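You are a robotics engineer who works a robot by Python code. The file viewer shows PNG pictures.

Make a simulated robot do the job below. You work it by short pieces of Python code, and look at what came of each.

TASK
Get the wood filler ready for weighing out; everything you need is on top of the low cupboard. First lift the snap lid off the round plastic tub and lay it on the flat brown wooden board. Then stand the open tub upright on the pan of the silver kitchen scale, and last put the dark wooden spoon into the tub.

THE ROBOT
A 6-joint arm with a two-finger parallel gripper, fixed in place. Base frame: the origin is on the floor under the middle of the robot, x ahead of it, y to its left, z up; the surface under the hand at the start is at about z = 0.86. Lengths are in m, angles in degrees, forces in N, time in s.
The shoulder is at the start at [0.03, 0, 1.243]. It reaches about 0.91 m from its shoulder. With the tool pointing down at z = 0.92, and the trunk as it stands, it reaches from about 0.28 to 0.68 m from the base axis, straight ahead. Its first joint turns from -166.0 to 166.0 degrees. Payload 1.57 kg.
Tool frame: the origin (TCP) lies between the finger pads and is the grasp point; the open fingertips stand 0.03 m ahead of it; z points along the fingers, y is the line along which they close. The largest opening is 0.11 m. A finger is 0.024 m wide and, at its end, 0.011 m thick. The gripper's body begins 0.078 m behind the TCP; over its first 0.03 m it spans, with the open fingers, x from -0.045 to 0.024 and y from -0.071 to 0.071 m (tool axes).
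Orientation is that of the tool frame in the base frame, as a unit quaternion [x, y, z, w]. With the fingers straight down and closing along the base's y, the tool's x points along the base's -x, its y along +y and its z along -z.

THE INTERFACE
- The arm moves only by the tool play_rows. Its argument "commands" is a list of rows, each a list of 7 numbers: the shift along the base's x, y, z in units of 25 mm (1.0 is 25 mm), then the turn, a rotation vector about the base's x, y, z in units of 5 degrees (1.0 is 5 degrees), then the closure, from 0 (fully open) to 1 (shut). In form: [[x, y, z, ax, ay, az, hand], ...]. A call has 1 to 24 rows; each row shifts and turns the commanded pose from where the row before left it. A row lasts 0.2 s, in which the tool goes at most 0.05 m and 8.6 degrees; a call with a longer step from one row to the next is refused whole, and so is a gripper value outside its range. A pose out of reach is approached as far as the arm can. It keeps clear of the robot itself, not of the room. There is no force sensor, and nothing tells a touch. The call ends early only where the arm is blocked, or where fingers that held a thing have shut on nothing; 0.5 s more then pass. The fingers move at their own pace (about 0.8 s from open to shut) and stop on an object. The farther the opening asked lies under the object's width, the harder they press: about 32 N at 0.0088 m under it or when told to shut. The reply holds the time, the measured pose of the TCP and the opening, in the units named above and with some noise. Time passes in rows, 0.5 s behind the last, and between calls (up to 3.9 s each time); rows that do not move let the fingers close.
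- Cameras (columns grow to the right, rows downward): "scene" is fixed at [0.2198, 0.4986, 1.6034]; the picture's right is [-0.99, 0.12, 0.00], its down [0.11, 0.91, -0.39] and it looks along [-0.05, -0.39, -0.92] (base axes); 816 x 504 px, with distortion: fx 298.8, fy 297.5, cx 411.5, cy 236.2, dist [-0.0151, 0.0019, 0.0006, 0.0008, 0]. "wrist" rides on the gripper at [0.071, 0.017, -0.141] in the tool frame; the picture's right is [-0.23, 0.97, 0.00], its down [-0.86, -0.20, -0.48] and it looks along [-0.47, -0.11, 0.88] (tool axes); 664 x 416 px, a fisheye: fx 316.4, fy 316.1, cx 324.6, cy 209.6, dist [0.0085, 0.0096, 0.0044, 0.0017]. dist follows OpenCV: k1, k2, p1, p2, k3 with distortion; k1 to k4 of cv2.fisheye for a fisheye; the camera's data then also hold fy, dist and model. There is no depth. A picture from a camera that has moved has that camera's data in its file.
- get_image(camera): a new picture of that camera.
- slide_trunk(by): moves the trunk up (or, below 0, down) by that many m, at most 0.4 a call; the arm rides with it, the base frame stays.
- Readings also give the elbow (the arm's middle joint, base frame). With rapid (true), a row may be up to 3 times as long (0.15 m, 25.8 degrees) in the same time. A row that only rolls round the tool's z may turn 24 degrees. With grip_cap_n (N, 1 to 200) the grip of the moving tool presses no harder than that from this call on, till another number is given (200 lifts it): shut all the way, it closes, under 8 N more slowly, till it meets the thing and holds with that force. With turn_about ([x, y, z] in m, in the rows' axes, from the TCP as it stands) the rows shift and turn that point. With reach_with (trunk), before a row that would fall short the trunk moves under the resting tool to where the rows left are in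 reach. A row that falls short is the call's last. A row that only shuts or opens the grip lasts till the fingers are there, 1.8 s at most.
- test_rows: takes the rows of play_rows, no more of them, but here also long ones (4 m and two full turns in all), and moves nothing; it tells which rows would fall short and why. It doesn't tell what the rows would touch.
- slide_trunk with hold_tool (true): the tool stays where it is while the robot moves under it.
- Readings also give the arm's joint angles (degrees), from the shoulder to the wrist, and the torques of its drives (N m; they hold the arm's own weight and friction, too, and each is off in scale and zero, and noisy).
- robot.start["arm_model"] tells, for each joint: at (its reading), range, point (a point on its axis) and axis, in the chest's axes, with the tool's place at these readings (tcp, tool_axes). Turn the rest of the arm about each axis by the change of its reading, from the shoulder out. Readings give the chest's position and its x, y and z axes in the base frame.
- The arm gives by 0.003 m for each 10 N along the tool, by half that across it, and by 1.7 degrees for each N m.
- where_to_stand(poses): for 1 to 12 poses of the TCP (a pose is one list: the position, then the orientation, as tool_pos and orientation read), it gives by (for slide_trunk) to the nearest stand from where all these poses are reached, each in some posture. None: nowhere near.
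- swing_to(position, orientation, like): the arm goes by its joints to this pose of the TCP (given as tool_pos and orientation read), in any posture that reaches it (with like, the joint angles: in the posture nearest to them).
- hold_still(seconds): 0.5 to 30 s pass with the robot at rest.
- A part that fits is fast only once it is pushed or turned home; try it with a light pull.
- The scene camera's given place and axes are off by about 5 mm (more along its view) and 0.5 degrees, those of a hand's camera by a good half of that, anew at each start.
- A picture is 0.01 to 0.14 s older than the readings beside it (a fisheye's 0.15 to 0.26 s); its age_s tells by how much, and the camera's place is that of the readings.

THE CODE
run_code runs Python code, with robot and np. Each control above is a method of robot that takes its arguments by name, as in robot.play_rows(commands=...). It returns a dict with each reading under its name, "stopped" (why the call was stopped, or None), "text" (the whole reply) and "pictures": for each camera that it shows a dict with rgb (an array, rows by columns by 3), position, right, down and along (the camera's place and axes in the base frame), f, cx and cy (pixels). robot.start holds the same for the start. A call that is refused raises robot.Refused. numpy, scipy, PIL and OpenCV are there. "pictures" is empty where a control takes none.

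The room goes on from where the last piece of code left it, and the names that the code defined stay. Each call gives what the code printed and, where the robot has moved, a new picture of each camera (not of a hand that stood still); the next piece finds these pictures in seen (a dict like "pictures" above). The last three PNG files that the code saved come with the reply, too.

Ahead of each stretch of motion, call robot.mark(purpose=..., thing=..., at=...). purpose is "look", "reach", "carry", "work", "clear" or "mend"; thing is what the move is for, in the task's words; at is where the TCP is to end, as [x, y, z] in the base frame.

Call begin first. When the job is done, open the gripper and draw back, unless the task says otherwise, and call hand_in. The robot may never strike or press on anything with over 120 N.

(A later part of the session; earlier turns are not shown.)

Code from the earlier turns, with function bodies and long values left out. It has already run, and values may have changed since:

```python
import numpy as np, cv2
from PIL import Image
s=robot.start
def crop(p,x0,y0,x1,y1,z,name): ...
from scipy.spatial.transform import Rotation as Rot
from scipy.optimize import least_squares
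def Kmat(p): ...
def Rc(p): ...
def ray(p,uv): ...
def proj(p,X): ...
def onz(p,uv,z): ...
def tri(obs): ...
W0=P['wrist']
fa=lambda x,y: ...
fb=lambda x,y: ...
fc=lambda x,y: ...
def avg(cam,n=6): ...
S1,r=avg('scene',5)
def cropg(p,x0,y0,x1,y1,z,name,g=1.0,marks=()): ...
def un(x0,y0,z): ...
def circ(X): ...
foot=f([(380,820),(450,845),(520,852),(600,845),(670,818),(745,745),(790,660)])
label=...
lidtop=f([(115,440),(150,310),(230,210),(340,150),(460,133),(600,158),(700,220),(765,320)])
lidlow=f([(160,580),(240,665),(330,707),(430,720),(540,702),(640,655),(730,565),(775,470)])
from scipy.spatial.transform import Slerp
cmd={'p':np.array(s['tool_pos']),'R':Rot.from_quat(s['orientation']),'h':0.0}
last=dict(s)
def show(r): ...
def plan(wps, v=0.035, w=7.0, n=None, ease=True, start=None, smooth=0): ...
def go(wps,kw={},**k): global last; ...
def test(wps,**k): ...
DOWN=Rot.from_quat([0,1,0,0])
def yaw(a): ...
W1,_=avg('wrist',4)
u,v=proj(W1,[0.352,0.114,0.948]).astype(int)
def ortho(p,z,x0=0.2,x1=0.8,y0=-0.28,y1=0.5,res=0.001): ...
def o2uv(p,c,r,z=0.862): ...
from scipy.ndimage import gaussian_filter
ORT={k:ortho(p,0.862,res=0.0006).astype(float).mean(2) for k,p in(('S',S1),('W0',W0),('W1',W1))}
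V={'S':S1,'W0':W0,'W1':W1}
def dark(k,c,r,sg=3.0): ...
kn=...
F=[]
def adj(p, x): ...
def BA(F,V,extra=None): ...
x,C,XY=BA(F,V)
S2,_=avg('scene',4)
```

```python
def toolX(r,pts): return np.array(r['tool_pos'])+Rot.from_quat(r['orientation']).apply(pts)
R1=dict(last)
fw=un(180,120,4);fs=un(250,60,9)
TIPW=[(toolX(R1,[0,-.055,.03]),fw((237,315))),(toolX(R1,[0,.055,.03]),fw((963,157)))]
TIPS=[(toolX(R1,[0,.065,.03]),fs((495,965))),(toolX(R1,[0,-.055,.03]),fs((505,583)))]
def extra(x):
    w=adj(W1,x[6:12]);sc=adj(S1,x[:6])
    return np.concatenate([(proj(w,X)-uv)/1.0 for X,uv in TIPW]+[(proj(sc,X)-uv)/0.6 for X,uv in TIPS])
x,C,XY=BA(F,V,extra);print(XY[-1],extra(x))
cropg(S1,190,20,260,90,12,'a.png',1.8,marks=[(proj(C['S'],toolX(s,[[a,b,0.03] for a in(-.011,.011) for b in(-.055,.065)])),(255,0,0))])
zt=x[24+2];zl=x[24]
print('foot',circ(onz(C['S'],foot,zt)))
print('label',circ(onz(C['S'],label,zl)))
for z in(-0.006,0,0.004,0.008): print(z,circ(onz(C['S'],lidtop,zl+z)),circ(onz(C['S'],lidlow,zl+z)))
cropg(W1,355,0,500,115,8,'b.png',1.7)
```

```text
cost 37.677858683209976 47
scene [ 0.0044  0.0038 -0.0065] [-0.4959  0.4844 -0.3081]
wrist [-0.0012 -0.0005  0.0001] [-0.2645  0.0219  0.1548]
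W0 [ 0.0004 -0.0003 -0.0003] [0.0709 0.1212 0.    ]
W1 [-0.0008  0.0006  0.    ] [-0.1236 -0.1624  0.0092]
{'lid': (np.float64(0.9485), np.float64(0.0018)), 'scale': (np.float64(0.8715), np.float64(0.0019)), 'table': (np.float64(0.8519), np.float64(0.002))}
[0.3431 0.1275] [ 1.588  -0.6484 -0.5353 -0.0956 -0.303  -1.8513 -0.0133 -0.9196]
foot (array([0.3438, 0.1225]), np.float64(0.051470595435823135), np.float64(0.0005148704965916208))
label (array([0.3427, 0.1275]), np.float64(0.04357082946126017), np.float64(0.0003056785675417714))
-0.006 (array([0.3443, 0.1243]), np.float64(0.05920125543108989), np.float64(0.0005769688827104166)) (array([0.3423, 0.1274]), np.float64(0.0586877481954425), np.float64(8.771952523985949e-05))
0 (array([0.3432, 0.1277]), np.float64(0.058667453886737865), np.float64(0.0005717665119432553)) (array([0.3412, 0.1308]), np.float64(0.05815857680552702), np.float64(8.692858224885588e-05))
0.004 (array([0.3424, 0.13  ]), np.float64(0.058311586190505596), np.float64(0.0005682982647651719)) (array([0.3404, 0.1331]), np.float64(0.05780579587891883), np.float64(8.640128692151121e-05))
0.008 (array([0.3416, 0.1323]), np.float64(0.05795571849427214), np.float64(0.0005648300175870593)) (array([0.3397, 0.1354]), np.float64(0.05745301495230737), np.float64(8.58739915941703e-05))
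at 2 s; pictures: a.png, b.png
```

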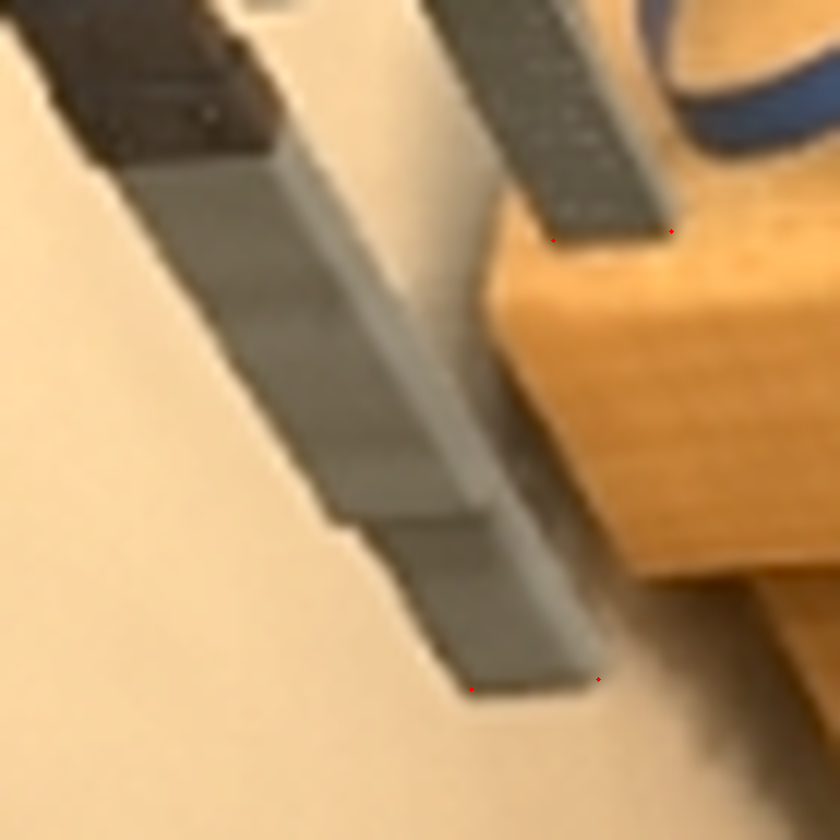

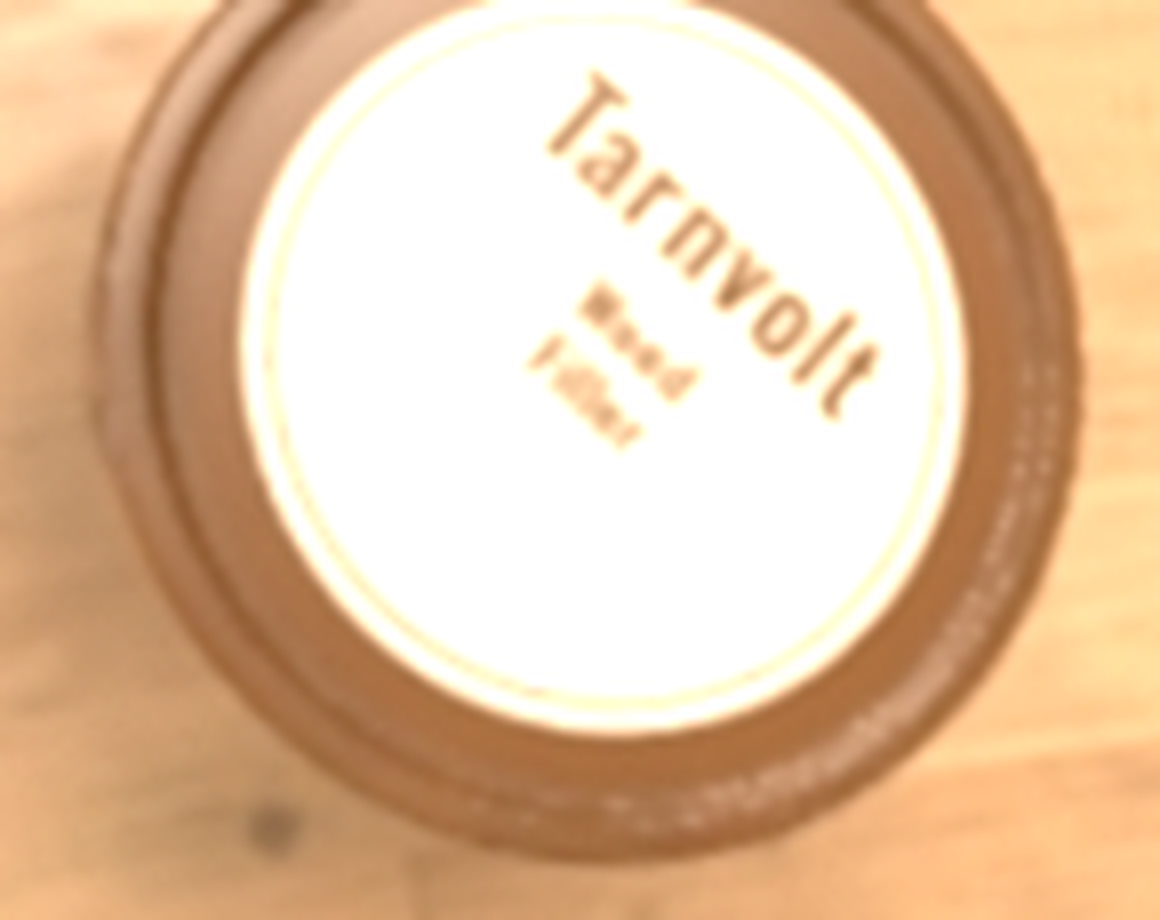

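```python
tgt=[0.378,0.1275,0.997]
test([(tgt,DOWN,0),([0.378,0.1275,0.96],DOWN,0),([0.378,0.1275,1.02],DOWN,0),([0.36,0.46,1.0],DOWN,0),([0.36,0.46,0.90],DOWN,0)])
robot.mark(purpose='reach',thing='snap lid',at=tgt)
r=go([([0.382,0.112,1.025],DOWN,0),(tgt,DOWN,0)],v=0.03,smooth=1)
R2=dict(r)
W2,_=avg('wrist',4);V['W2']=W2
Image.fromarray(np.clip(ortho(W2,0.862,res=0.0006)*1.3,0,255).astype(np.uint8)).save('a.png')
cropg(W2,190,0,470,230,4,'b.png',1.2)
```

```text
21 every row is in reach
t 4.1 pos [0.3773, 0.1287, 0.996] q [-0.001, 1.0, -0.001, 0.0] open 0.1099 stopped None
  j [-20.4, 31.9, 0.0, 124.9, -7.1, 26.9, 13.9] tq [3.18, -13.07, 0.4, -5.47, -0.31, -0.03, -0.13] elbow [0.2291, 0.0732, 1.5133] chest [-0.0003, 0.0004, 1.2435]
at 4 s; pictures: scene, wrist, a.png, b.png
```

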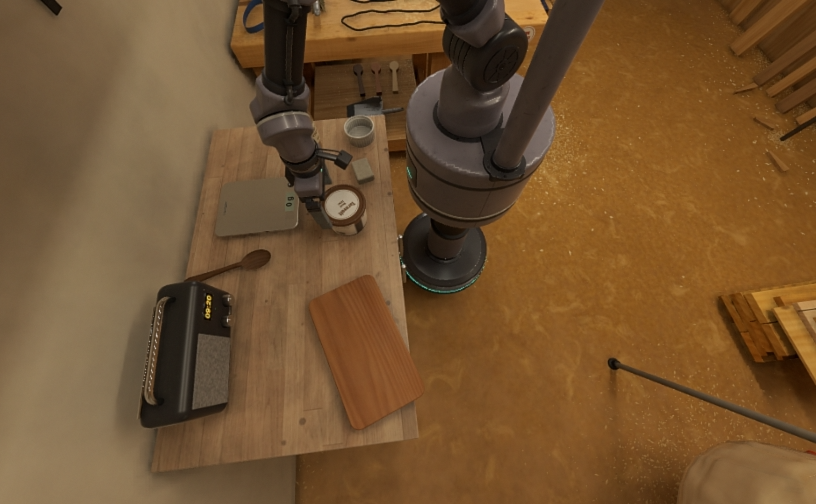

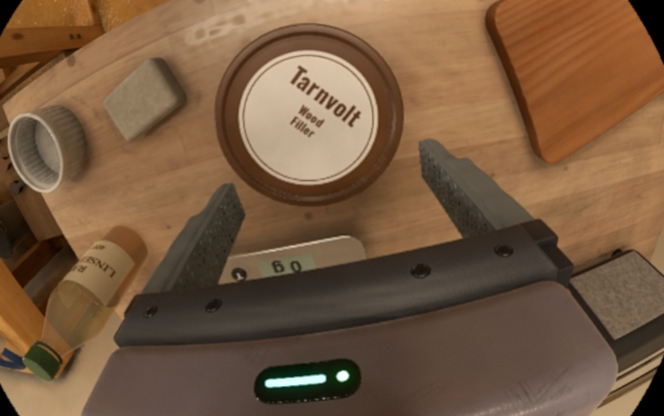

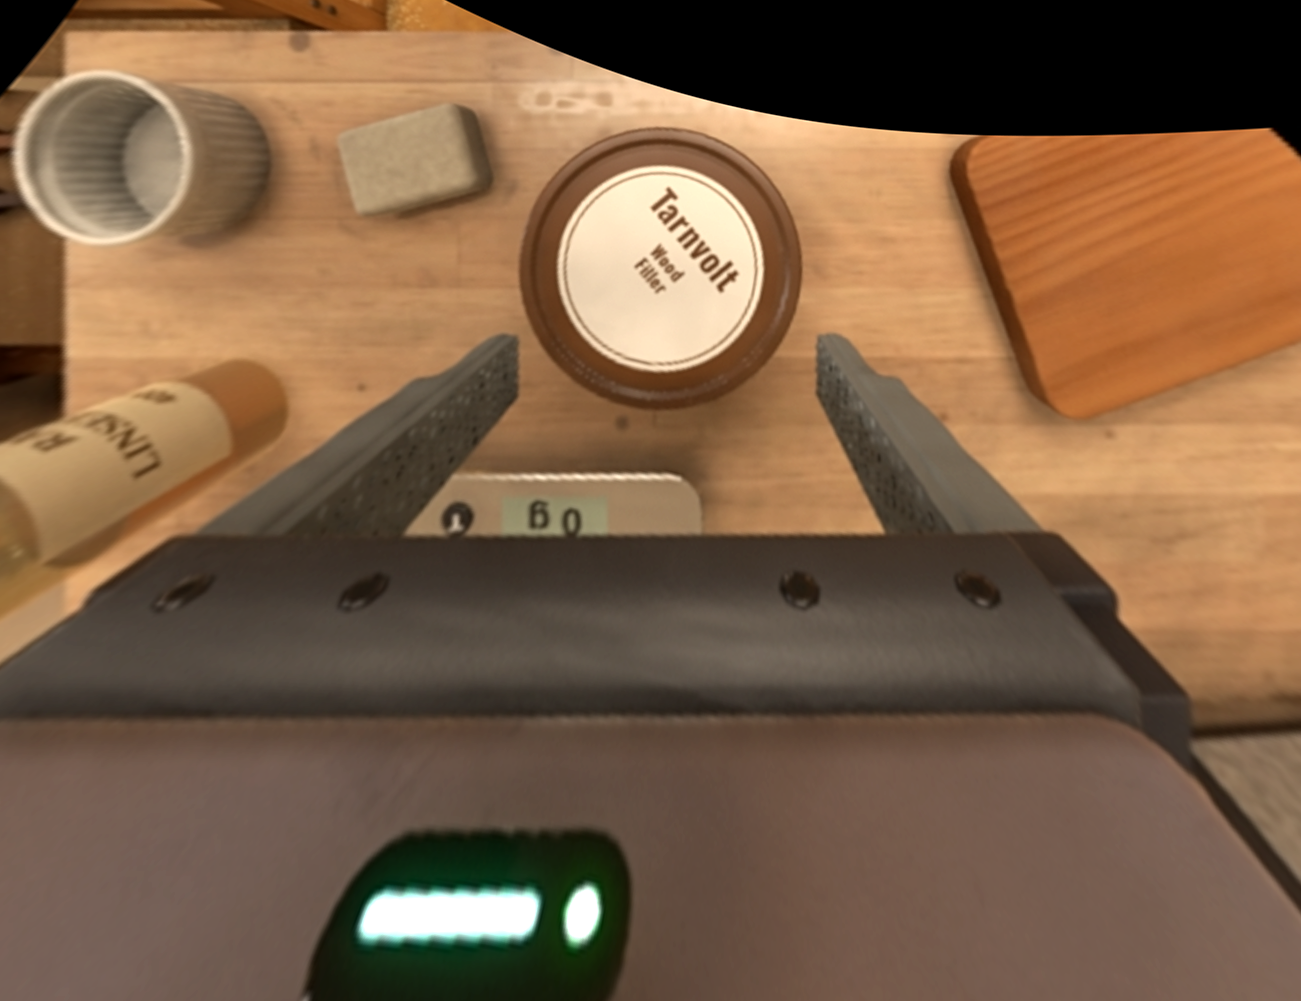

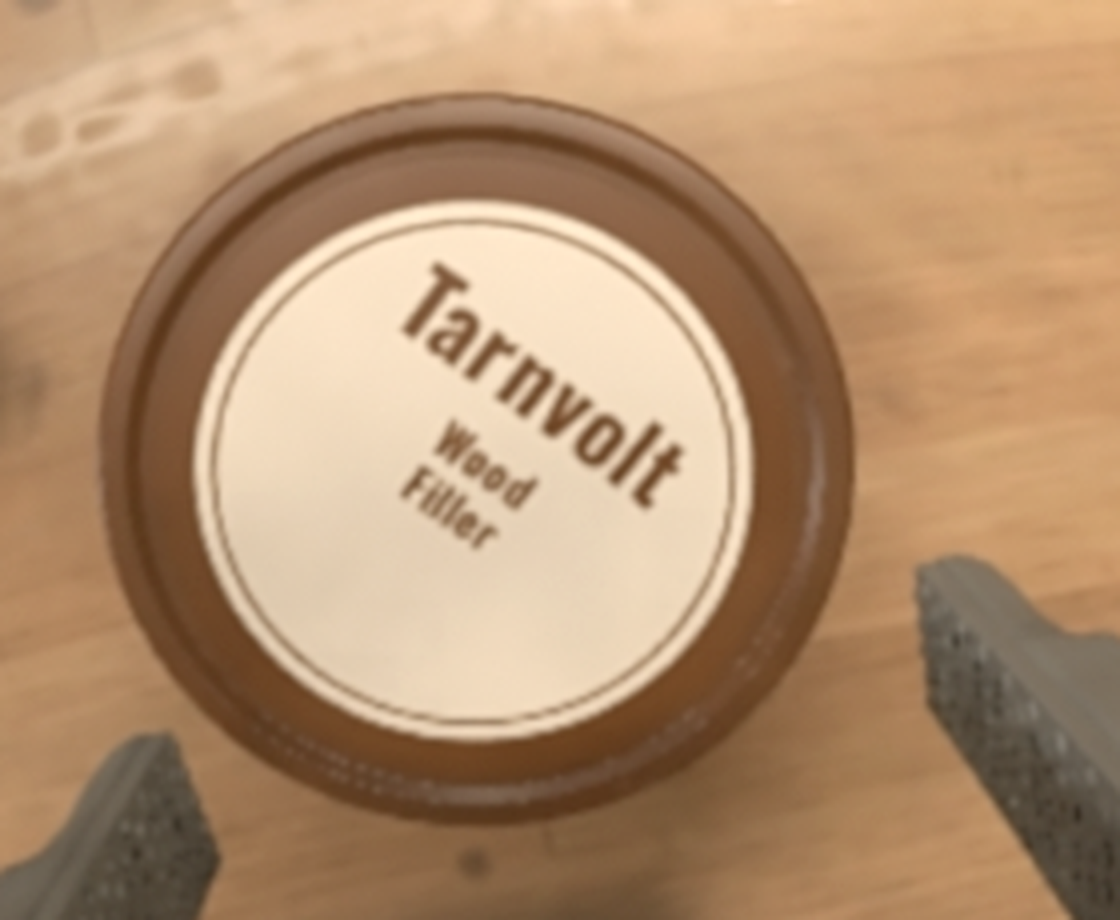

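```python
from scipy.ndimage import map_coordinates
ORT['W2']=ortho(W2,0.862,res=0.0006).astype(float).mean(2)
F[0][1]['W2']=o2uv(W2,*dark('W2',622,423));F[2][1]['W2']=o2uv(W2,*dark('W2',362,386));F[5][1]['W2']=o2uv(W2,*dark('W2',1109,434))
F[11][1]['W2']=o2uv(W2,571.5,522)
F.append(('table',{'S':o2uv(S1,*dark('S',277,50,5)),'W2':o2uv(W2,*dark('W2',300,42,5))}));F.pop()
def ringfit(p,c,z,r0,r1,kind,angs=np.arange(0,360,6),it=3,ch=None):
    g=p['rgb'].astype(float).mean(2) if ch is None else p['rgb'][...,ch].astype(float);c=np.array(c,float);H,Wd=g.shape
    for _ in range(it):
        pts=[]
        for a in np.radians(angs):
            rs=np.arange(r0,r1,0.0001);X=np.c_[c[0]+rs*np.cos(a),c[1]+rs*np.sin(a),np.full(len(rs),z)];uv=proj(p,X)
            if uv.min()<1 or uv[:,1].max()>H-2: continue
            I=map_coordinates(g,uv[:,::-1].T,order=3)
            d={'dark':-I,'fall':-np.gradient(I),'rise':np.gradient(I)}[kind];i=d.argmax()
            if 0<i<len(rs)-1: pts.append(X[i])
        pts=np.array(pts);cc,rr,sd=circ(pts)
        e=np.abs(np.hypot(*(pts[:,:2]-cc).T)-rr);c,rr,sd=circ(pts[e<2*sd+1e-4])
    return c,rr,sd,len(pts)
for k,c0 in(('W1',(731.5,241.5)),('W2',(661,269))):
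    p=V[k];c=onz(p,o2uv(p,*c0),0.948)[:2]
    a=ringfit(p,c,0.948,0.040,0.046,'fall');b=ringfit(p,c,0.948,0.0372,0.0405,'dark');print(k,a,b)
    F[12][1][k]=proj(p,[*b[0],0.948])
a=ringfit(C['S'],[0.343,0.1275],0.948,0.039,0.048,'fall');print(a);F[12][1]['S']=proj(C['S'],[*a[0],0.948])
TIPS+= [(toolX(s,[0,.065,.03]),un(190,20,12)((530,692))),(toolX(s,[0,-.055,.03]),un(190,20,12)((612,241)))]
x,C,XY=BA(F,V,extra);print(XY[12],extra(x))
for z in(0.94,0.944,0.948,0.952):
    print(z,[ringfit(C[k],XY[12],z,0.037,0.0418 if z<0.945 else 0.0405,'dark')[:2] for k in('W1','W2')],ringfit(C['W2'],XY[12],z,0.055,0.063,'rise'))
```

```text
W1 (array([0.3412, 0.13  ]), np.float64(0.042236617656003284), np.float64(8.347471095221688e-05), 51) (array([0.3411, 0.1299]), np.float64(0.039065011797770964), np.float64(8.26966161524806e-05), 57)
W2 (array([0.3436, 0.1253]), np.float64(0.04229511195474141), np.float64(9.622885692907516e-05), 60) (array([0.3436, 0.1252]), np.float64(0.03926507990196283), np.float64(7.917028633314681e-05), 60)
(array([0.3425, 0.1274]), np.float64(0.04306172375133487), np.float64(0.00039816292450588344), 60)
cost 54.123044429087855 61
scene [ 0.0033  0.0035 -0.0001] [-0.2829  0.3861 -0.2564]
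wrist [-0.0012 -0.0004  0.0001] [-0.2276  0.0598  0.1049]
W0 [ 0.0004 -0.0004 -0.0003] [ 0.0941  0.1223 -0.0003]
W1 [-0.0014  0.001  -0.0002] [-0.2135 -0.2329  0.0081]
W2 [ 0.0007 -0.0003  0.0002] [ 0.0714  0.0918 -0.0031]
{'lid': (np.float64(0.9502), np.float64(0.0015)), 'scale': (np.float64(0.8755), np.float64(0.0015)), 'table': (np.float64(0.8562), np.float64(0.0015))}
[0.3431 0.1256] [ 1.3278 -0.7022 -0.7392 -0.0064 -0.1905 -0.5949  0.1991 -0.0531 -0.0234
 -0.7133 -0.4228 -0.4405]
0.94 [(array([0.3437, 0.1289]), np.float64(0.040192941495304745)), (array([0.3451, 0.1245]), np.float64(0.04081506869781926))] (array([0.3452, 0.1246]), np.float64(0.060478149270896536), np.float64(0.00012860250858447308), 60)
0.944 [(array([0.3435, 0.1276]), np.float64(0.039622833729481464)), (array([0.3443, 0.125 ]), np.float64(0.03998673113384639))] (array([0.3444, 0.125 ]), np.float64(0.05925036390541046), np.float64(0.00011159810870818657), 60)
0.948 [(array([0.3433, 0.1263]), np.float64(0.039086127240659914)), (array([0.3435, 0.1254]), np.float64(0.03914841206043568))] (array([0.3435, 0.1254]), np.float64(0.0580019294332342), np.float64(9.991449419322227e-05), 60)
0.952 [(array([0.3431, 0.125 ]), np.float64(0.038510597872360566)), (array([0.3427, 0.1258]), np.float64(0.03830171667168195))] (array([0.3427, 0.1259]), np.float64(0.05675440655464852), np.float64(0.00012116398463799008), 60)
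at 4 s; pictures: none, as the robot has not moved
```

```python
tgt=[0.3745,0.1229,0.971]
robot.mark(purpose='reach',thing='snap lid',at=tgt)
r=go([([0.3785,0.1229,0.985],DOWN,0),([0.377,0.1229,0.974],DOWN,0),(tgt,DOWN,0)],v=0.009)
R3=dict(r)
W3,_=avg('wrist',4)
def fixw(p): return adj(p,x[6:12])
b=ringfit(W3,[0.343,0.1255],0.9495,0.037,0.0405,'dark');print(b)
for z in(0.947,0.9495,0.952): print(z,[ringfit(p,[0.343,0.1255],z,0.0365,0.041,'dark')[:2] for p in(W2,W3)])
o=ortho(W3,0.949,0.27,0.42,0.04,0.21,0.00015);Image.fromarray(np.clip(o*1.4,0,255).astype(np.uint8)).save('a.png')
S3,_=avg('scene',4);cropg(S3,295,170,380,250,12,'b.png',1.6)
```

```text
t 5.2 pos [0.3759, 0.1236, 0.972] q [0.001, 1.0, 0.0, 0.0] open 0.1099 stopped None
  j [-19.7, 35.3, 0.0, 125.4, -5.8, 22.3, 14.3] tq [1.76, -10.7, 0.52, -3.52, -0.21, 0.6, -0.09] elbow [0.2452, 0.0759, 1.5018] chest [-0.0001, 0.0004, 1.2435]
(array([0.3428, 0.126 ]), np.float64(0.03858337725113476), np.float64(5.790287143598933e-05), 60)
0.947 [(array([0.3438, 0.1251]), np.float64(0.039470073046839756)), (array([0.3434, 0.1258]), np.float64(0.039181711296296544))]
0.9495 [(array([0.3433, 0.1254]), np.float64(0.038941744951689866)), (array([0.3428, 0.126 ]), np.float64(0.03859003757189204))]
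0.952 [(array([0.3428, 0.1257]), np.float64(0.03841507299278801)), (array([0.3422, 0.1263]), np.float64(0.038020950238669395))]
at 5 s; pictures: scene, wrist, a.png, b.png
```

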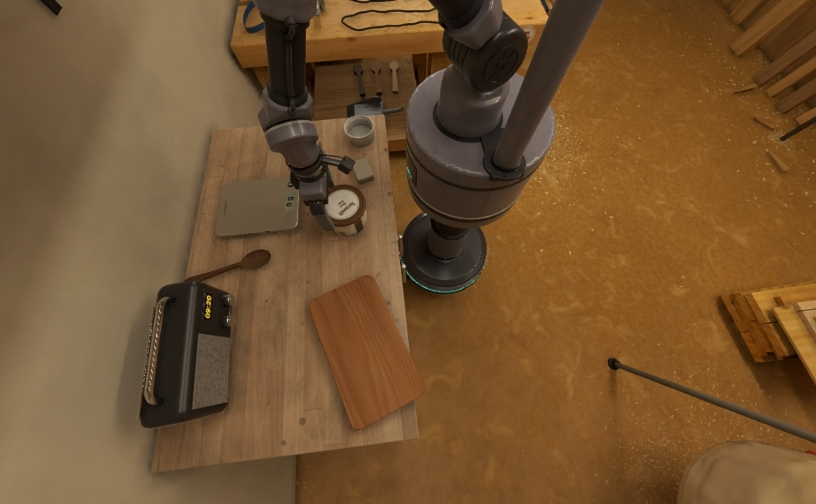

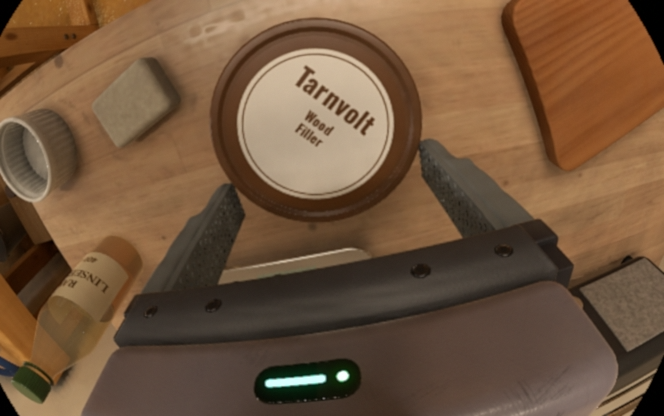

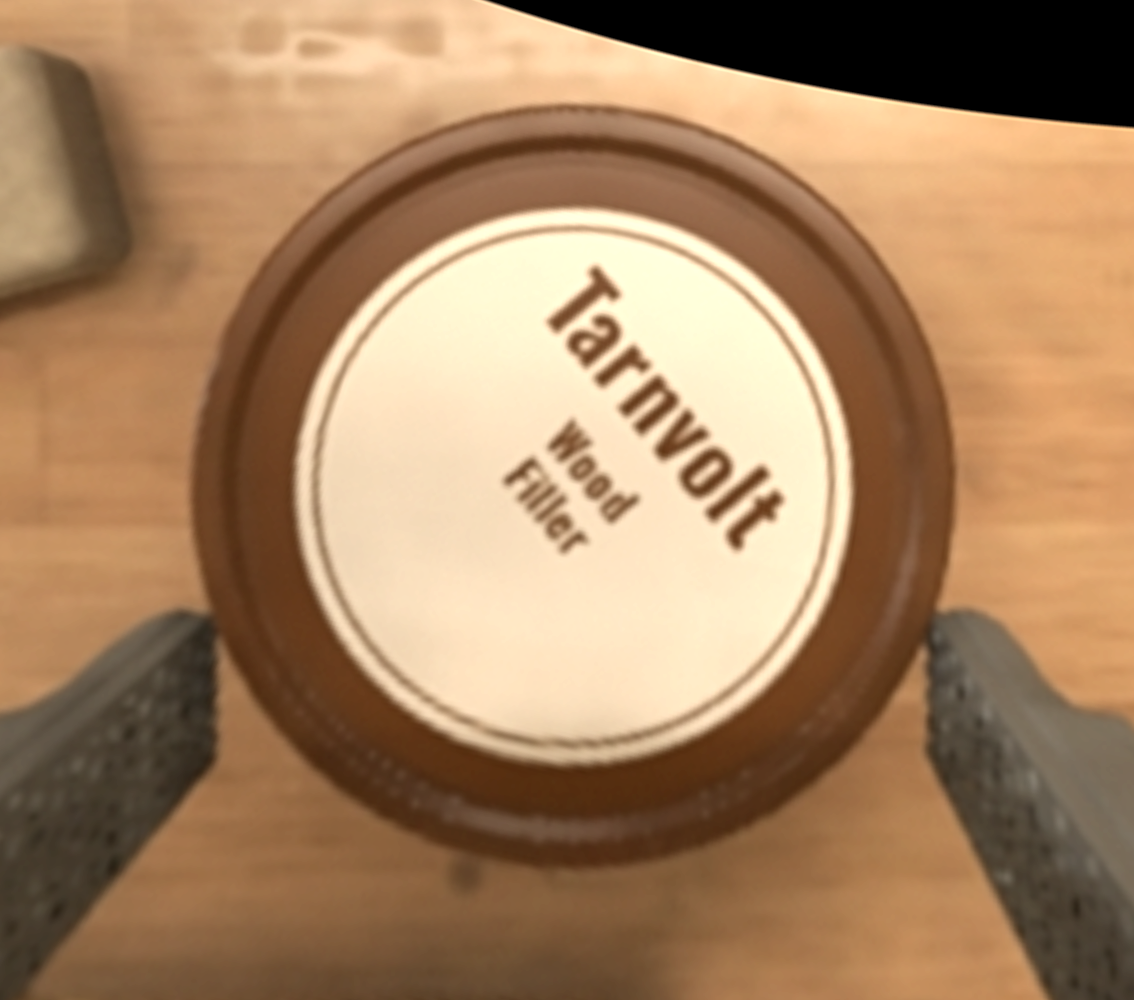

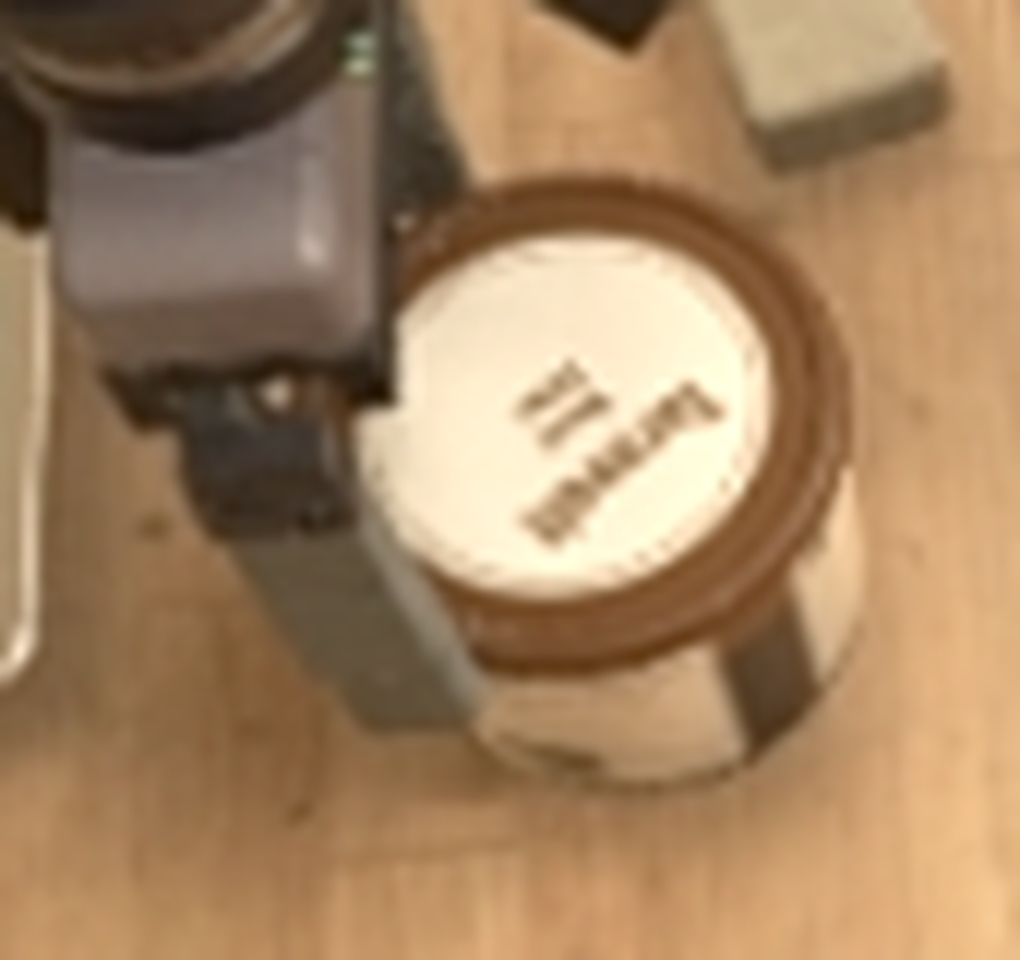

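```python
V['W3']=W3
hm=np.ones(W3['rgb'].shape[:2],np.uint8)
cv2.fillPoly(hm,[np.array([(70,416),(105,335),(125,290),(180,215),(218,178),(240,178),(252,215),(228,278),(452,232),(415,180),(413,135),(445,135),(480,158),(560,215),(585,270),(630,370),(620,416)])],0)
yy,xx=np.mgrid[:416,:664];hm[np.hypot(xx-325,yy-210)>350]=0;hm[:4]=0;hm[:,:4]=0;hm[:,-4:]=0
def matchplane(pa,pb,z,ka,kb,box=(0.22,0.76,-0.24,0.5),res=0.0008,half=20,step=30,excl=None,thr=0.75):
    x0,x1,y0,y1=box;out=[]
    def prep(p):
        o=ortho(p,z,x0,x1,y0,y1,res).astype(np.float32).mean(2);o=np.log(o+5);o=gaussian_filter(o,1.5)-gaussian_filter(o,6)
        q=dict(p);q['rgb']=hm*255 if p['model']=='fisheye' else np.full(p['rgb'].shape[:2],255,np.uint8)
        return o.astype(np.float32),ortho(q,z,x0,x1,y0,y1,res)>200
    A,ma=prep(pa);B,mb=prep(pb);m=ma&mb;sr=6
    for r in range(half+sr,A.shape[0]-half-sr,step):
        for c in range(half+sr,A.shape[1]-half-sr,step):
            if not m[r-half-sr:r+half+sr,c-half-sr:c+half+sr].all(): continue
            M=cv2.matchTemplate(B[r-half-sr:r+half+sr,c-half-sr:c+half+sr],A[r-half:r+half,c-half:c+half],cv2.TM_CCOEFF_NORMED)
            i,j=np.unravel_index(M.argmax(),M.shape)
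            if M[i,j]<thr or not(0<i<2*sr and 0<j<2*sr): continue
            Hh=np.array([[M[i-1,j]-2*M[i,j]+M[i+1,j],(M[i+1,j+1]+M[i-1,j-1]-M[i+1,j-1]-M[i-1,j+1])/4],[0,M[i,j-1]-2*M[i,j]+M[i,j+1]]]);Hh[1,0]=Hh[0,1]
            if np.linalg.eigvalsh(-Hh)[0]<0.015: continue
            d=-np.linalg.solve(Hh,[(M[i+1,j]-M[i-1,j])/2,(M[i,j+1]-M[i,j-1])/2])+[i-sr,j-sr]
            out.append(({ka:proj(pa,[x0+r*res,y0+c*res,z]),kb:proj(pb,[x0+(r+d[0])*res,y0+(c+d[1])*res,z])},d*res*1000,(round(x0+r*res,3),round(y0+c*res,3))))
    return out
C['W3']=fixw(W3)
F2=list(F)
for ka,kb in(('W0','W1'),('W1','W2'),('W2','W3')):
    o=matchplane(C[ka],C[kb],0.8562,ka,kb);D=np.array([d for _,d,_ in o]);md=np.median(D,0)
    keep=[f for f,d,_ in o if np.linalg.norm(d-md)<0.9];print(ka,kb,len(o),len(keep),md,D.std(0))
    keep=keep[::max(1,len(keep)//18)]
    F2+=[('table',f) for f in keep]
for ka,kb in(('W1','W2'),('W2','W3')):
    o=matchplane(C[ka],C[kb],0.9502,ka,kb,box=(0.295,0.39,0.078,0.173),res=0.0004,half=25,step=25);D=np.array([d for _,d,_ in o]);print(ka,kb,len(o),np.median(D,0),D.std(0))
    F2+=[('lid',f) for f,_,_ in o[::2]]
import inspect
def BA2(F,V,extra,sp=0.002,sr=0.006):
    ks=[k for k in V if k!='S'];grp=sorted({n for n,_ in F});z0={'lid':.95,'scale':.875,'table':.856}
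    x0=np.r_[np.zeros(12+6*len(ks)),[z0[g] for g in grp]];o1=12+6*len(ks)
    def cams(x):
        C={'S':adj(V['S'],x[:6])}
        for i,k in enumerate(ks): C[k]=adj(V[k],x[6:12]+x[12+6*i:18+6*i])
        return C
    idx={k:np.array([i for i,(n,d) in enumerate(F) if k in d]) for k in V};UV={k:np.array([F[i][1][k] for i in idx[k]]) for k in V};gi=np.array([grp.index(n) for n,_ in F])
    def res(x):
        C=cams(x);r=[x[:6]/np.array([.005,.005,.008,.0087,.0087,.0087]),x[6:12]/np.array([.003,.003,.004,.005,.005,.005]),extra(x)]
        for i in range(len(ks)): r.append(x[12+6*i:18+6*i]/np.array([sp]*3+[sr]*3))
        Z=x[o1+gi];Sx=np.zeros((len(F),3));Sw=np.zeros(len(F))
        for k in V:
            X=onz(C[k],UV[k],Z[idx[k]]);w=1/((X-C[k]['position'])**2).sum(1);Sx[idx[k]]+=X*w[:,None];Sw[idx[k]]+=w
        X=Sx/Sw[:,None]
        for k in V: r.append(((proj(C[k],X[idx[k]])-UV[k])/0.25).ravel())
        return np.concatenate(r)
    so=least_squares(res,x0,x_scale=0.001,loss='soft_l1',diff_step=None);x=so.x
    sd=np.sqrt(np.diag(np.linalg.inv(so.jac.T@so.jac)))
    print('cost',2*so.cost,len(so.fun)-len(x)-2*len(F));print('scene',x[:3],np.degrees(x[3:6]));print('wrist',x[6:9],np.degrees(x[9:12]))
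    C=cams(x)
    for i,k in enumerate(ks): print(k,Rc(V[k])@x[12+6*i:15+6*i],Rc(V[k])@np.degrees(x[15+6*i:18+6*i]),C[k]['position'])
    print({g:(round(x[o1+i],4),round(sd[o1+i],4)) for i,g in enumerate(grp)})
    return x,C
x2,C2=BA2(F2,V,extra)
cropg(S3,295,170,380,250,12,'b.png',1.6,marks=[(proj(C2['S'],toolX(R3,[[a,b,0.03] for a in(-.011,.011) for b in(-.055,.055,.066)])),(255,0,0))])
cropg(W3,200,160,270,230,12,'a.png',1.8);cropg(W3,390,115,460,185,12,'c.png',1.8)
print(ringfit(adj(S3,x2[:6]),[0.343,0.1275],0.948,0.039,0.048,'fall',angs=np.arange(70,290,6)),ringfit(adj(S1,x2[:6]),[0.343,0.1275],0.948,0.039,0.048,'fall',angs=np.arange(70,290,6)))
```

```text
W0 W1 36 34 [-0.0578 -0.1002] [0.2871 0.4537]
W1 W2 32 21 [ 0.4655 -0.0888] [0.6075 1.0602]
W2 W3 72 42 [ 0.0924 -1.5001] [1.0467 1.6805]
W1 W2 20 [-0.192  -0.1074] [0.0518 0.079 ]
W2 W3 26 [-0.3657 -0.5179] [0.1039 0.1217]
cost 63.110628699365535 259
scene [0.0042 0.0067 0.0049] [ 0.0246  0.1664 -0.1332]
wrist [-0.0013 -0.      0.0001] [-0.0967  0.0774  0.0603]
W0 [-0.0006 -0.0004  0.0011] [ 0.043  -0.1211  0.0322] [ 0.4491 -0.1346  1.3274]
W1 [ 0.0011 -0.0041  0.0016] [-0.1963 -0.2701 -0.0462] [0.3309 0.0318 1.2304]
W2 [0.0001 0.0003 0.0003] [-0.1095 -0.11   -0.0152] [0.3057 0.1443 1.1353]
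W3 [ 0.0008 -0.0007  0.0014] [ 0.0509  0.0303 -0.0192] [0.3053 0.1386 1.1127]
{'lid': (np.float64(0.9488), np.float64(0.0021)), 'scale': (np.float64(0.8766), np.float64(0.0024)), 'table': (np.float64(0.8575), np.float64(0.0025))}
(array([0.3441, 0.1234]), np.float64(0.04256531151751114), np.float64(0.00036630952483201), 37) (array([0.3441, 0.1234]), np.float64(0.04258961125654531), np.float64(0.00038220916566915743), 37)
at 5 s; pictures: b.png, a.png, c.png
```

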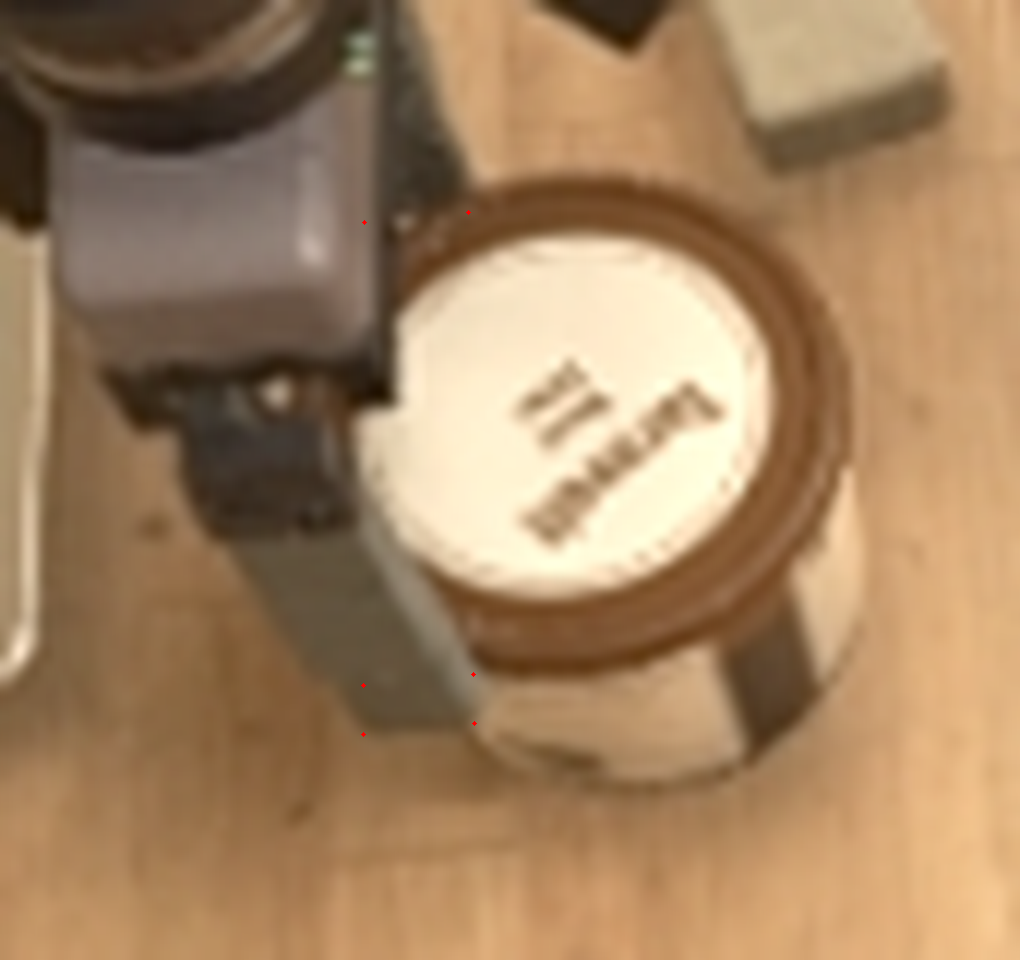

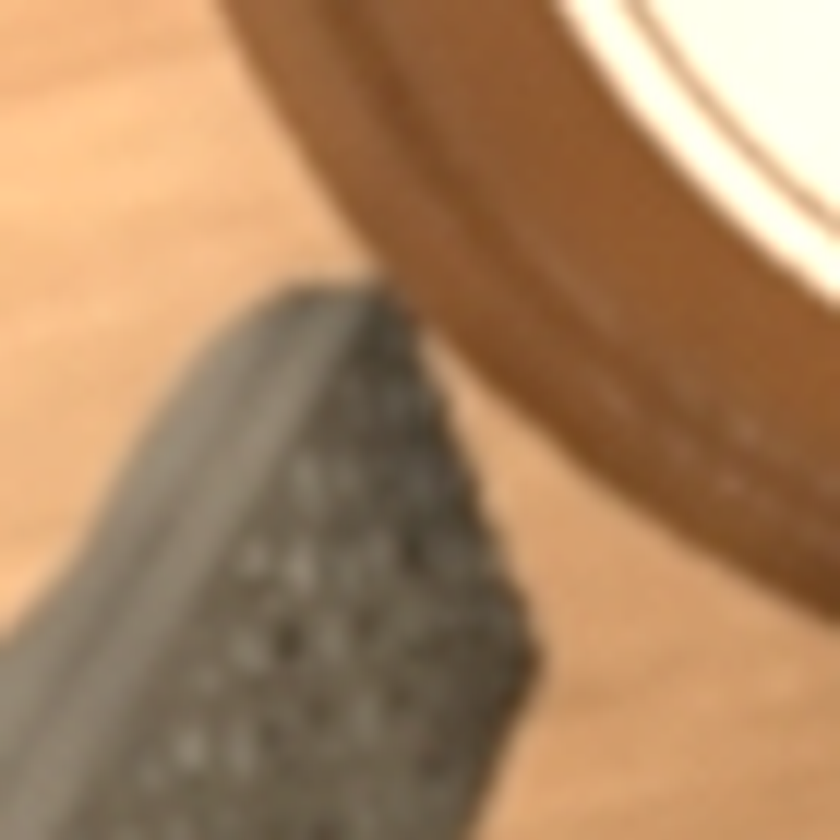

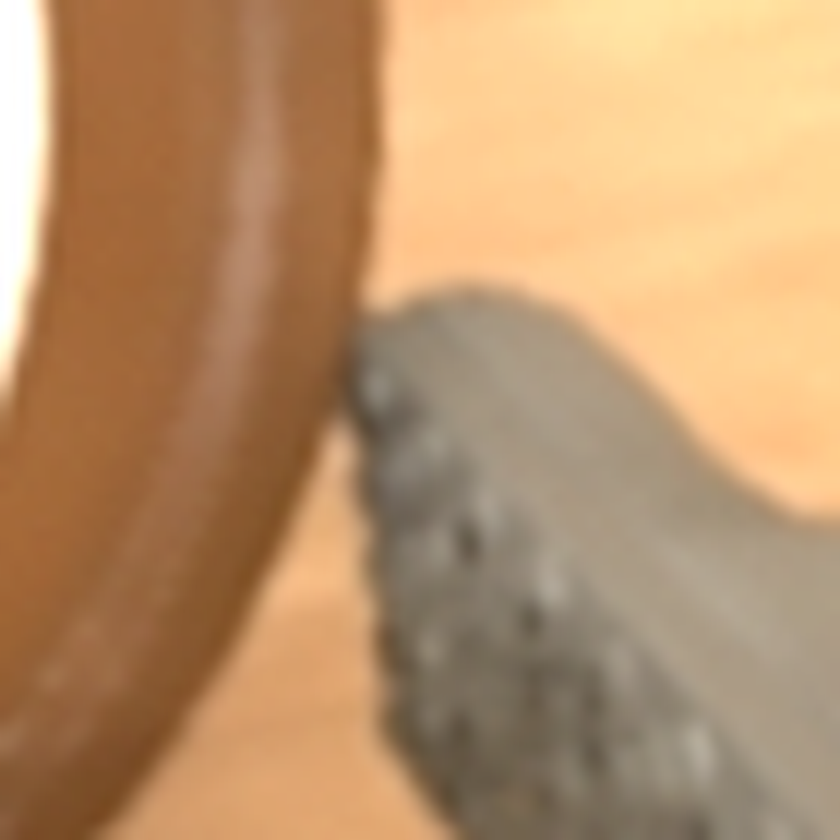

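```python
print(seen['wrist']['position'],W3['position'])
r=robot.hold_still(seconds=0.5);show(r);R3=dict(r)
W3b,_=avg('wrist',4)
for p in(W3,seen['wrist'],W3b):
    print(p['position'],ringfit(p,[0.343,0.1255],0.9495,0.0365,0.041,'dark'),ringfit(p,[0.343,0.1255],0.9495,0.054,0.061,'rise'))
```

```text
[0.3048 0.1406 1.1115] [0.3048 0.1406 1.1115]
t 5.7 pos [0.3758, 0.1237, 0.9716] q [0.0, 1.0, -0.001, 0.001] open 0.1099 stopped None
  j [-19.7, 35.3, 0.0, 125.5, -5.9, 22.1, 14.5] tq [2.14, -11.47, 0.59, -3.19, -0.18, 0.62, -0.13] elbow [0.2452, 0.0759, 1.5018] chest [0.0, 0.0004, 1.2435]
[0.3048 0.1406 1.1115] (array([0.3428, 0.126 ]), np.float64(0.03859003757189204), np.float64(5.3595210354063125e-05), 60) (array([0.3428, 0.126 ]), np.float64(0.057162961530773285), np.float64(9.218466589159375e-05), 59)
[0.3048 0.1406 1.1115] (array([0.3428, 0.126 ]), np.float64(0.03858837691763436), np.float64(5.715528473186809e-05), 60) (array([0.3428, 0.126 ]), np.float64(0.057155992587780126), np.float64(0.0001317641103097616), 60)
[0.3045 0.1406 1.1111] (array([0.345 , 0.1255]), np.float64(0.03927173495955188), np.float64(7.3185545885454e-05), 60) (array([0.345 , 0.1255]), np.float64(0.05821762918530883), np.float64(0.00010615720555870892), 60)
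at 6 s; pictures: scene, wrist
```

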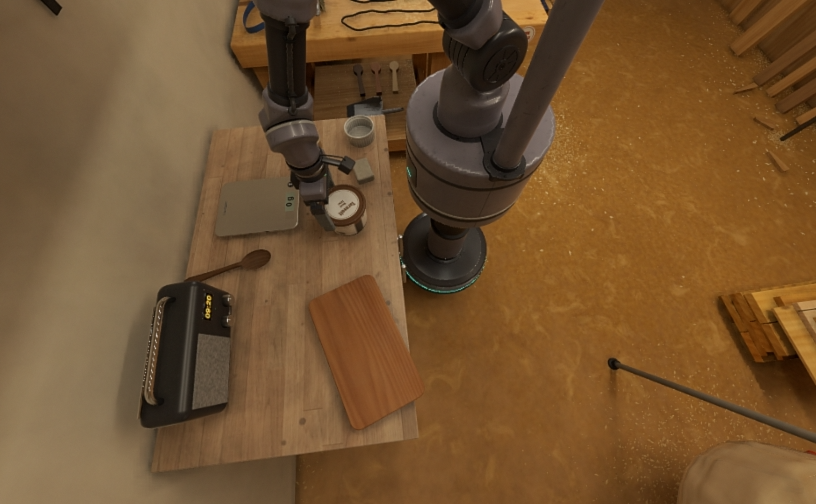

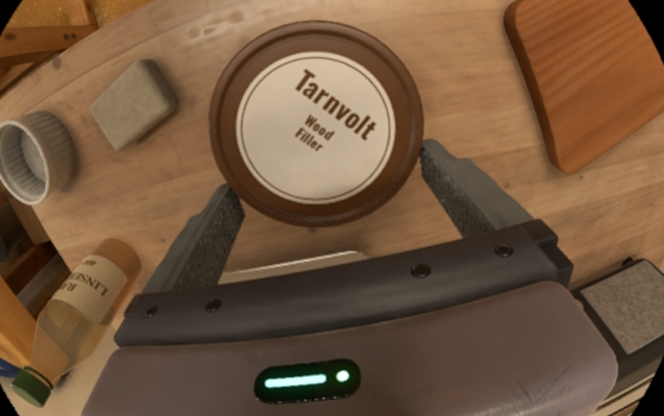

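```python
V['W4']=W3b;C2['W4']=adj(W3b,x2[6:12])
for ka,kb in(('W2','W4'),):
    o=matchplane(C2[ka],C2[kb],0.8575,ka,kb);D=np.array([d for _,d,_ in o]);md=np.median(D,0)
    keep=[f for f,d,c in o if np.linalg.norm(d-md)<1.5 and c[1]<0.27];print(len(o),len(keep),md);F2+=[('table',f) for f in keep[::2]]
    o=matchplane(C2[ka],C2[kb],0.9488,ka,kb,box=(0.295,0.39,0.078,0.173),res=0.0005,half=20,step=20);print(len(o));F2+=[('lid',f) for f,_,_ in o[::2]]
SP={'W0':(.0005,.002),'W4':(.0005,.002)}
def BA3(F,V,extra):
    ks=[k for k in V if k!='S'];grp=sorted({n for n,_ in F});z0={'lid':.95,'scale':.875,'table':.856}
    x0=np.r_[np.zeros(12+6*len(ks)),[z0[g] for g in grp]];o1=12+6*len(ks)
    def cams(x):
        C={'S':adj(V['S'],x[:6])}
        for i,k in enumerate(ks): C[k]=adj(V[k],x[6:12]+x[12+6*i:18+6*i])
        return C
    idx={k:np.array([i for i,(n,d) in enumerate(F) if k in d]) for k in V};UV={k:np.array([F[i][1][k] for i in idx[k]]) for k in V};gi=np.array([grp.index(n) for n,_ in F])
    def res(x):
        C=cams(x);r=[x[:6]/np.array([.005,.005,.008,.0087,.0087,.0087]),x[6:12]/np.array([.003,.003,.004,.005,.005,.005]),extra(x)]
        for i,k in enumerate(ks):
            sp,sr=SP.get(k,(.005,.004));r.append(x[12+6*i:18+6*i]/np.array([sp]*3+[sr]*3))
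        Z=x[o1+gi];Sx=np.zeros((len(F),3));Sw=np.zeros(len(F))
        for k in V:
            X=onz(C[k],UV[k],Z[idx[k]]);w=1/((X-C[k]['position'])**2).sum(1);Sx[idx[k]]+=X*w[:,None];Sw[idx[k]]+=w
        X=Sx/Sw[:,None]
        for k in V: r.append(((proj(C[k],X[idx[k]])-UV[k])/0.25).ravel())
        return np.concatenate(r)
    so=least_squares(res,x0,x_scale=0.001,loss='soft_l1');x=so.x
    sd=np.sqrt(np.diag(np.linalg.inv(so.jac.T@so.jac)))
    print('cost',2*so.cost,len(so.fun)-len(x)-2*len(F));print('scene',x[:3],np.degrees(x[3:6]));print('wrist',x[6:9],np.degrees(x[9:12]))
    C=cams(x)
    for i,k in enumerate(ks): print(k,Rc(V[k])@x[12+6*i:15+6*i],Rc(V[k])@np.degrees(x[15+6*i:18+6*i]),C[k]['position'])
    print({g:(round(x[o1+i],4),round(sd[o1+i],4)) for i,g in enumerate(grp)})
    return x,C
x3,C3=BA3(F2,V,extra);zl=x3[-3]
print(ringfit(C3['W4'],[0.344,0.1255],zl,0.054,0.062,'rise'),ringfit(C3['S'],[0.344,0.1255],zl,0.039,0.048,'fall'),ringfit(C3['W4'],[0.344,0.1255],zl,0.041,0.048,'fall'))
for z in(-0.012,-0.009,-0.006,-0.003,0,0.003): print(z,circ(onz(C3['S'],lidtop,zl+z))[:2],circ(onz(C3['S'],lidlow,zl+z))[:2])
cropg(W3b,200,160,270,230,12,'a.png',1.8);cropg(W3b,390,115,460,185,12,'c.png',1.8)
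```

```text
67 31 [ 1.1237 -0.5302]
25
cost 77.47736839251324 317
scene [0.0025 0.0063 0.0054] [ 0.0077  0.2246 -0.0665]
wrist [-0.0017 -0.0001  0.0001] [-0.0852  0.156   0.1609]
W0 [-0.      0.0001  0.0002] [ 0.0719 -0.0352  0.025 ] [ 0.4494 -0.1344  1.3265]
W1 [ 0.0023 -0.0039  0.0021] [-0.2005 -0.1536 -0.0199] [0.3319 0.0317 1.231 ]
W2 [0.0011 0.0006 0.0014] [-0.1725 -0.0304  0.0086] [0.3065 0.1443 1.1365]
W3 [ 0.0017 -0.0003  0.0026] [-0.0118  0.1015  0.0044] [0.3061 0.1387 1.1139]
W4 [-0.0001 -0.0002 -0.0001] [ 0.0276  0.0209 -0.0363] [0.304  0.1388 1.1109]
{'lid': (np.float64(0.9501), np.float64(0.0013)), 'scale': (np.float64(0.8782), np.float64(0.0014)), 'table': (np.float64(0.8593), np.float64(0.0014))}
(array([0.3446, 0.1244]), np.float64(0.05793934418941956), np.float64(9.939565556554367e-05), 59) (array([0.3446, 0.1242]), np.float64(0.042533381065205836), np.float64(0.00038167742553518437), 60) (array([0.3446, 0.1244]), np.float64(0.042121746161319445), np.float64(8.181482973126807e-05), 60)
-0.012 (array([0.3478, 0.1168]), np.float64(0.05888243624997062)) (array([0.3455, 0.1207]), np.float64(0.058310022015174545))
-0.009 (array([0.3472, 0.1186]), np.float64(0.05861394043259821)) (array([0.3449, 0.1224]), np.float64(0.05804413632805076))
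-0.006 (array([0.3466, 0.1203]), np.float64(0.058345444615222876)) (array([0.3443, 0.1241]), np.float64(0.05777825064092156))
-0.003 (array([0.346 , 0.1221]), np.float64(0.05807694879785044)) (array([0.3438, 0.1259]), np.float64(0.057512364953792645))
0 (array([0.3454, 0.1238]), np.float64(0.05780845298047614)) (array([0.3432, 0.1276]), np.float64(0.05724647926666465))
0.003 (array([0.3448, 0.1256]), np.float64(0.057539957163100335)) (array([0.3426, 0.1294]), np.float64(0.056980593579538955))
at 6 s; pictures: a.png, c.png
```

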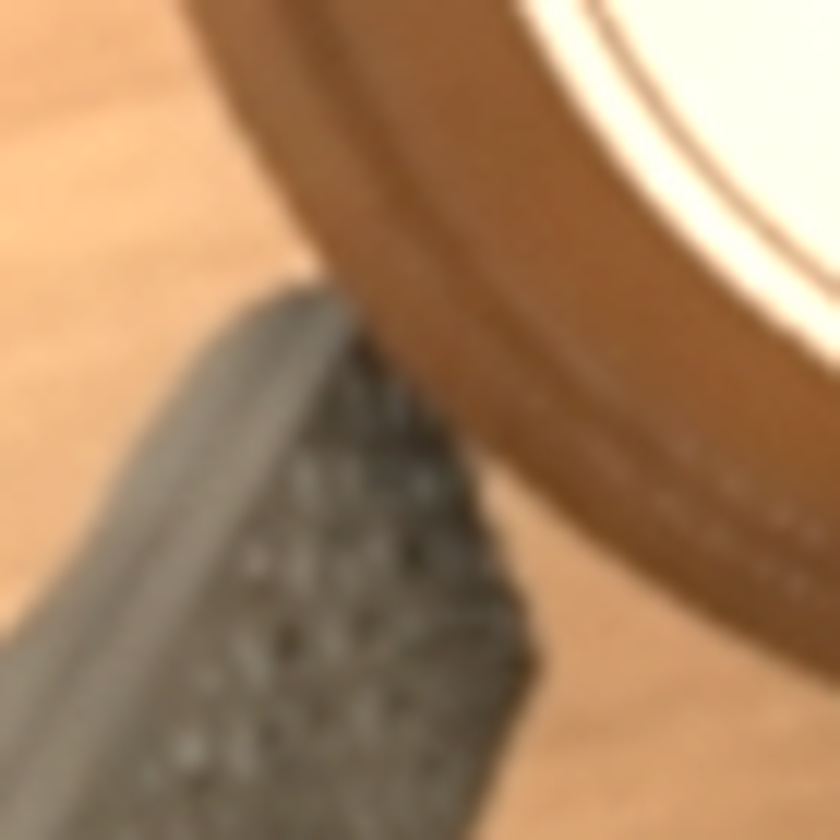

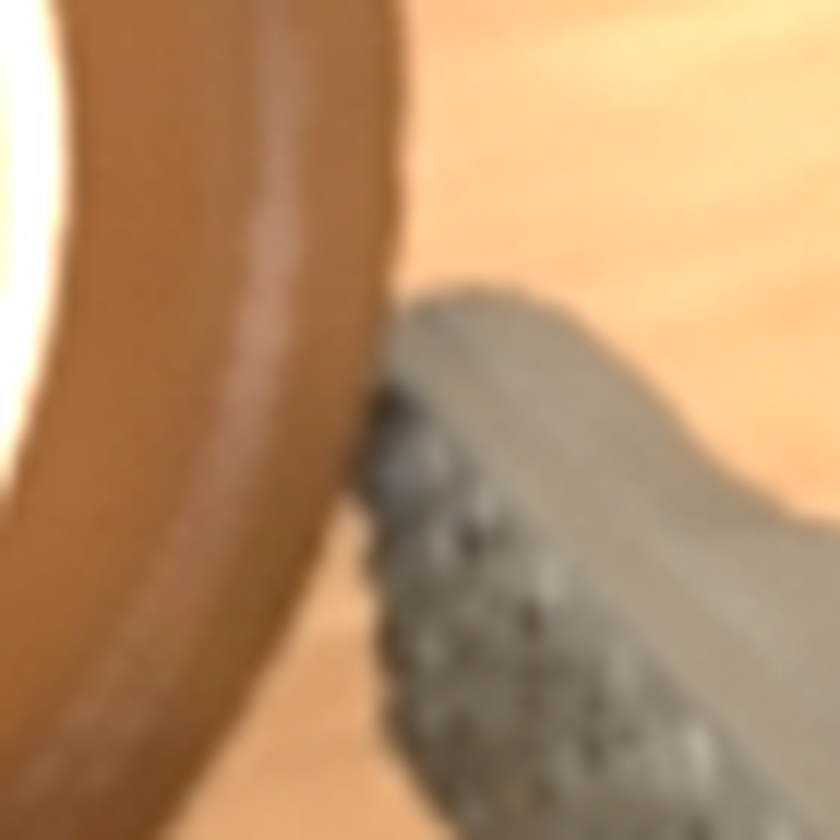

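```python
SC=lambda p:adj(p,x3[:6]); WC=lambda p:adj(p,x3[6:12])
def grip(h,**kw):
    global last
    r=robot.play_rows(commands=[[0,0,0,0,0,0,h]],**kw);cmd['h']=h;last=r;show(r);return r
robot.mark(purpose='work',thing='snap lid',at=[0.3745,0.1229,0.995])
r=grip(1.0,grip_cap_n=20)
if r['opening']>0.102:
    r=go([([0.3745,0.1229,0.995],DOWN,1)],v=0.006)
S4,_=avg('scene',4);cropg(S4,295,165,380,245,12,'b.png',1.6)
```

```text
t 6.5 pos [0.3755, 0.1237, 0.9715] q [0.0, 1.0, -0.001, 0.002] open 0.1093 stopped None
  j [-19.8, 35.3, 0.0, 125.6, -6.2, 21.9, 14.9] tq [2.44, -11.74, 0.66, -3.57, -0.07, 0.67, -0.22] elbow [0.2452, 0.0759, 1.5018] chest [-0.0001, 0.0004, 1.2435]
t 8.0 pos [0.3742, 0.1219, 0.9948] q [0.0, 1.0, 0.0, 0.003] open 0.1091 stopped None
  j [-19.7, 31.5, 0.0, 126.2, -6.8, 25.6, 13.6] tq [2.61, -12.43, 0.58, -6.11, -0.36, 0.11, -0.17] elbow [0.2311, 0.0712, 1.5157] chest [-0.0003, 0.0004, 1.2435]
at 8 s; pictures: scene, wrist, b.png
```

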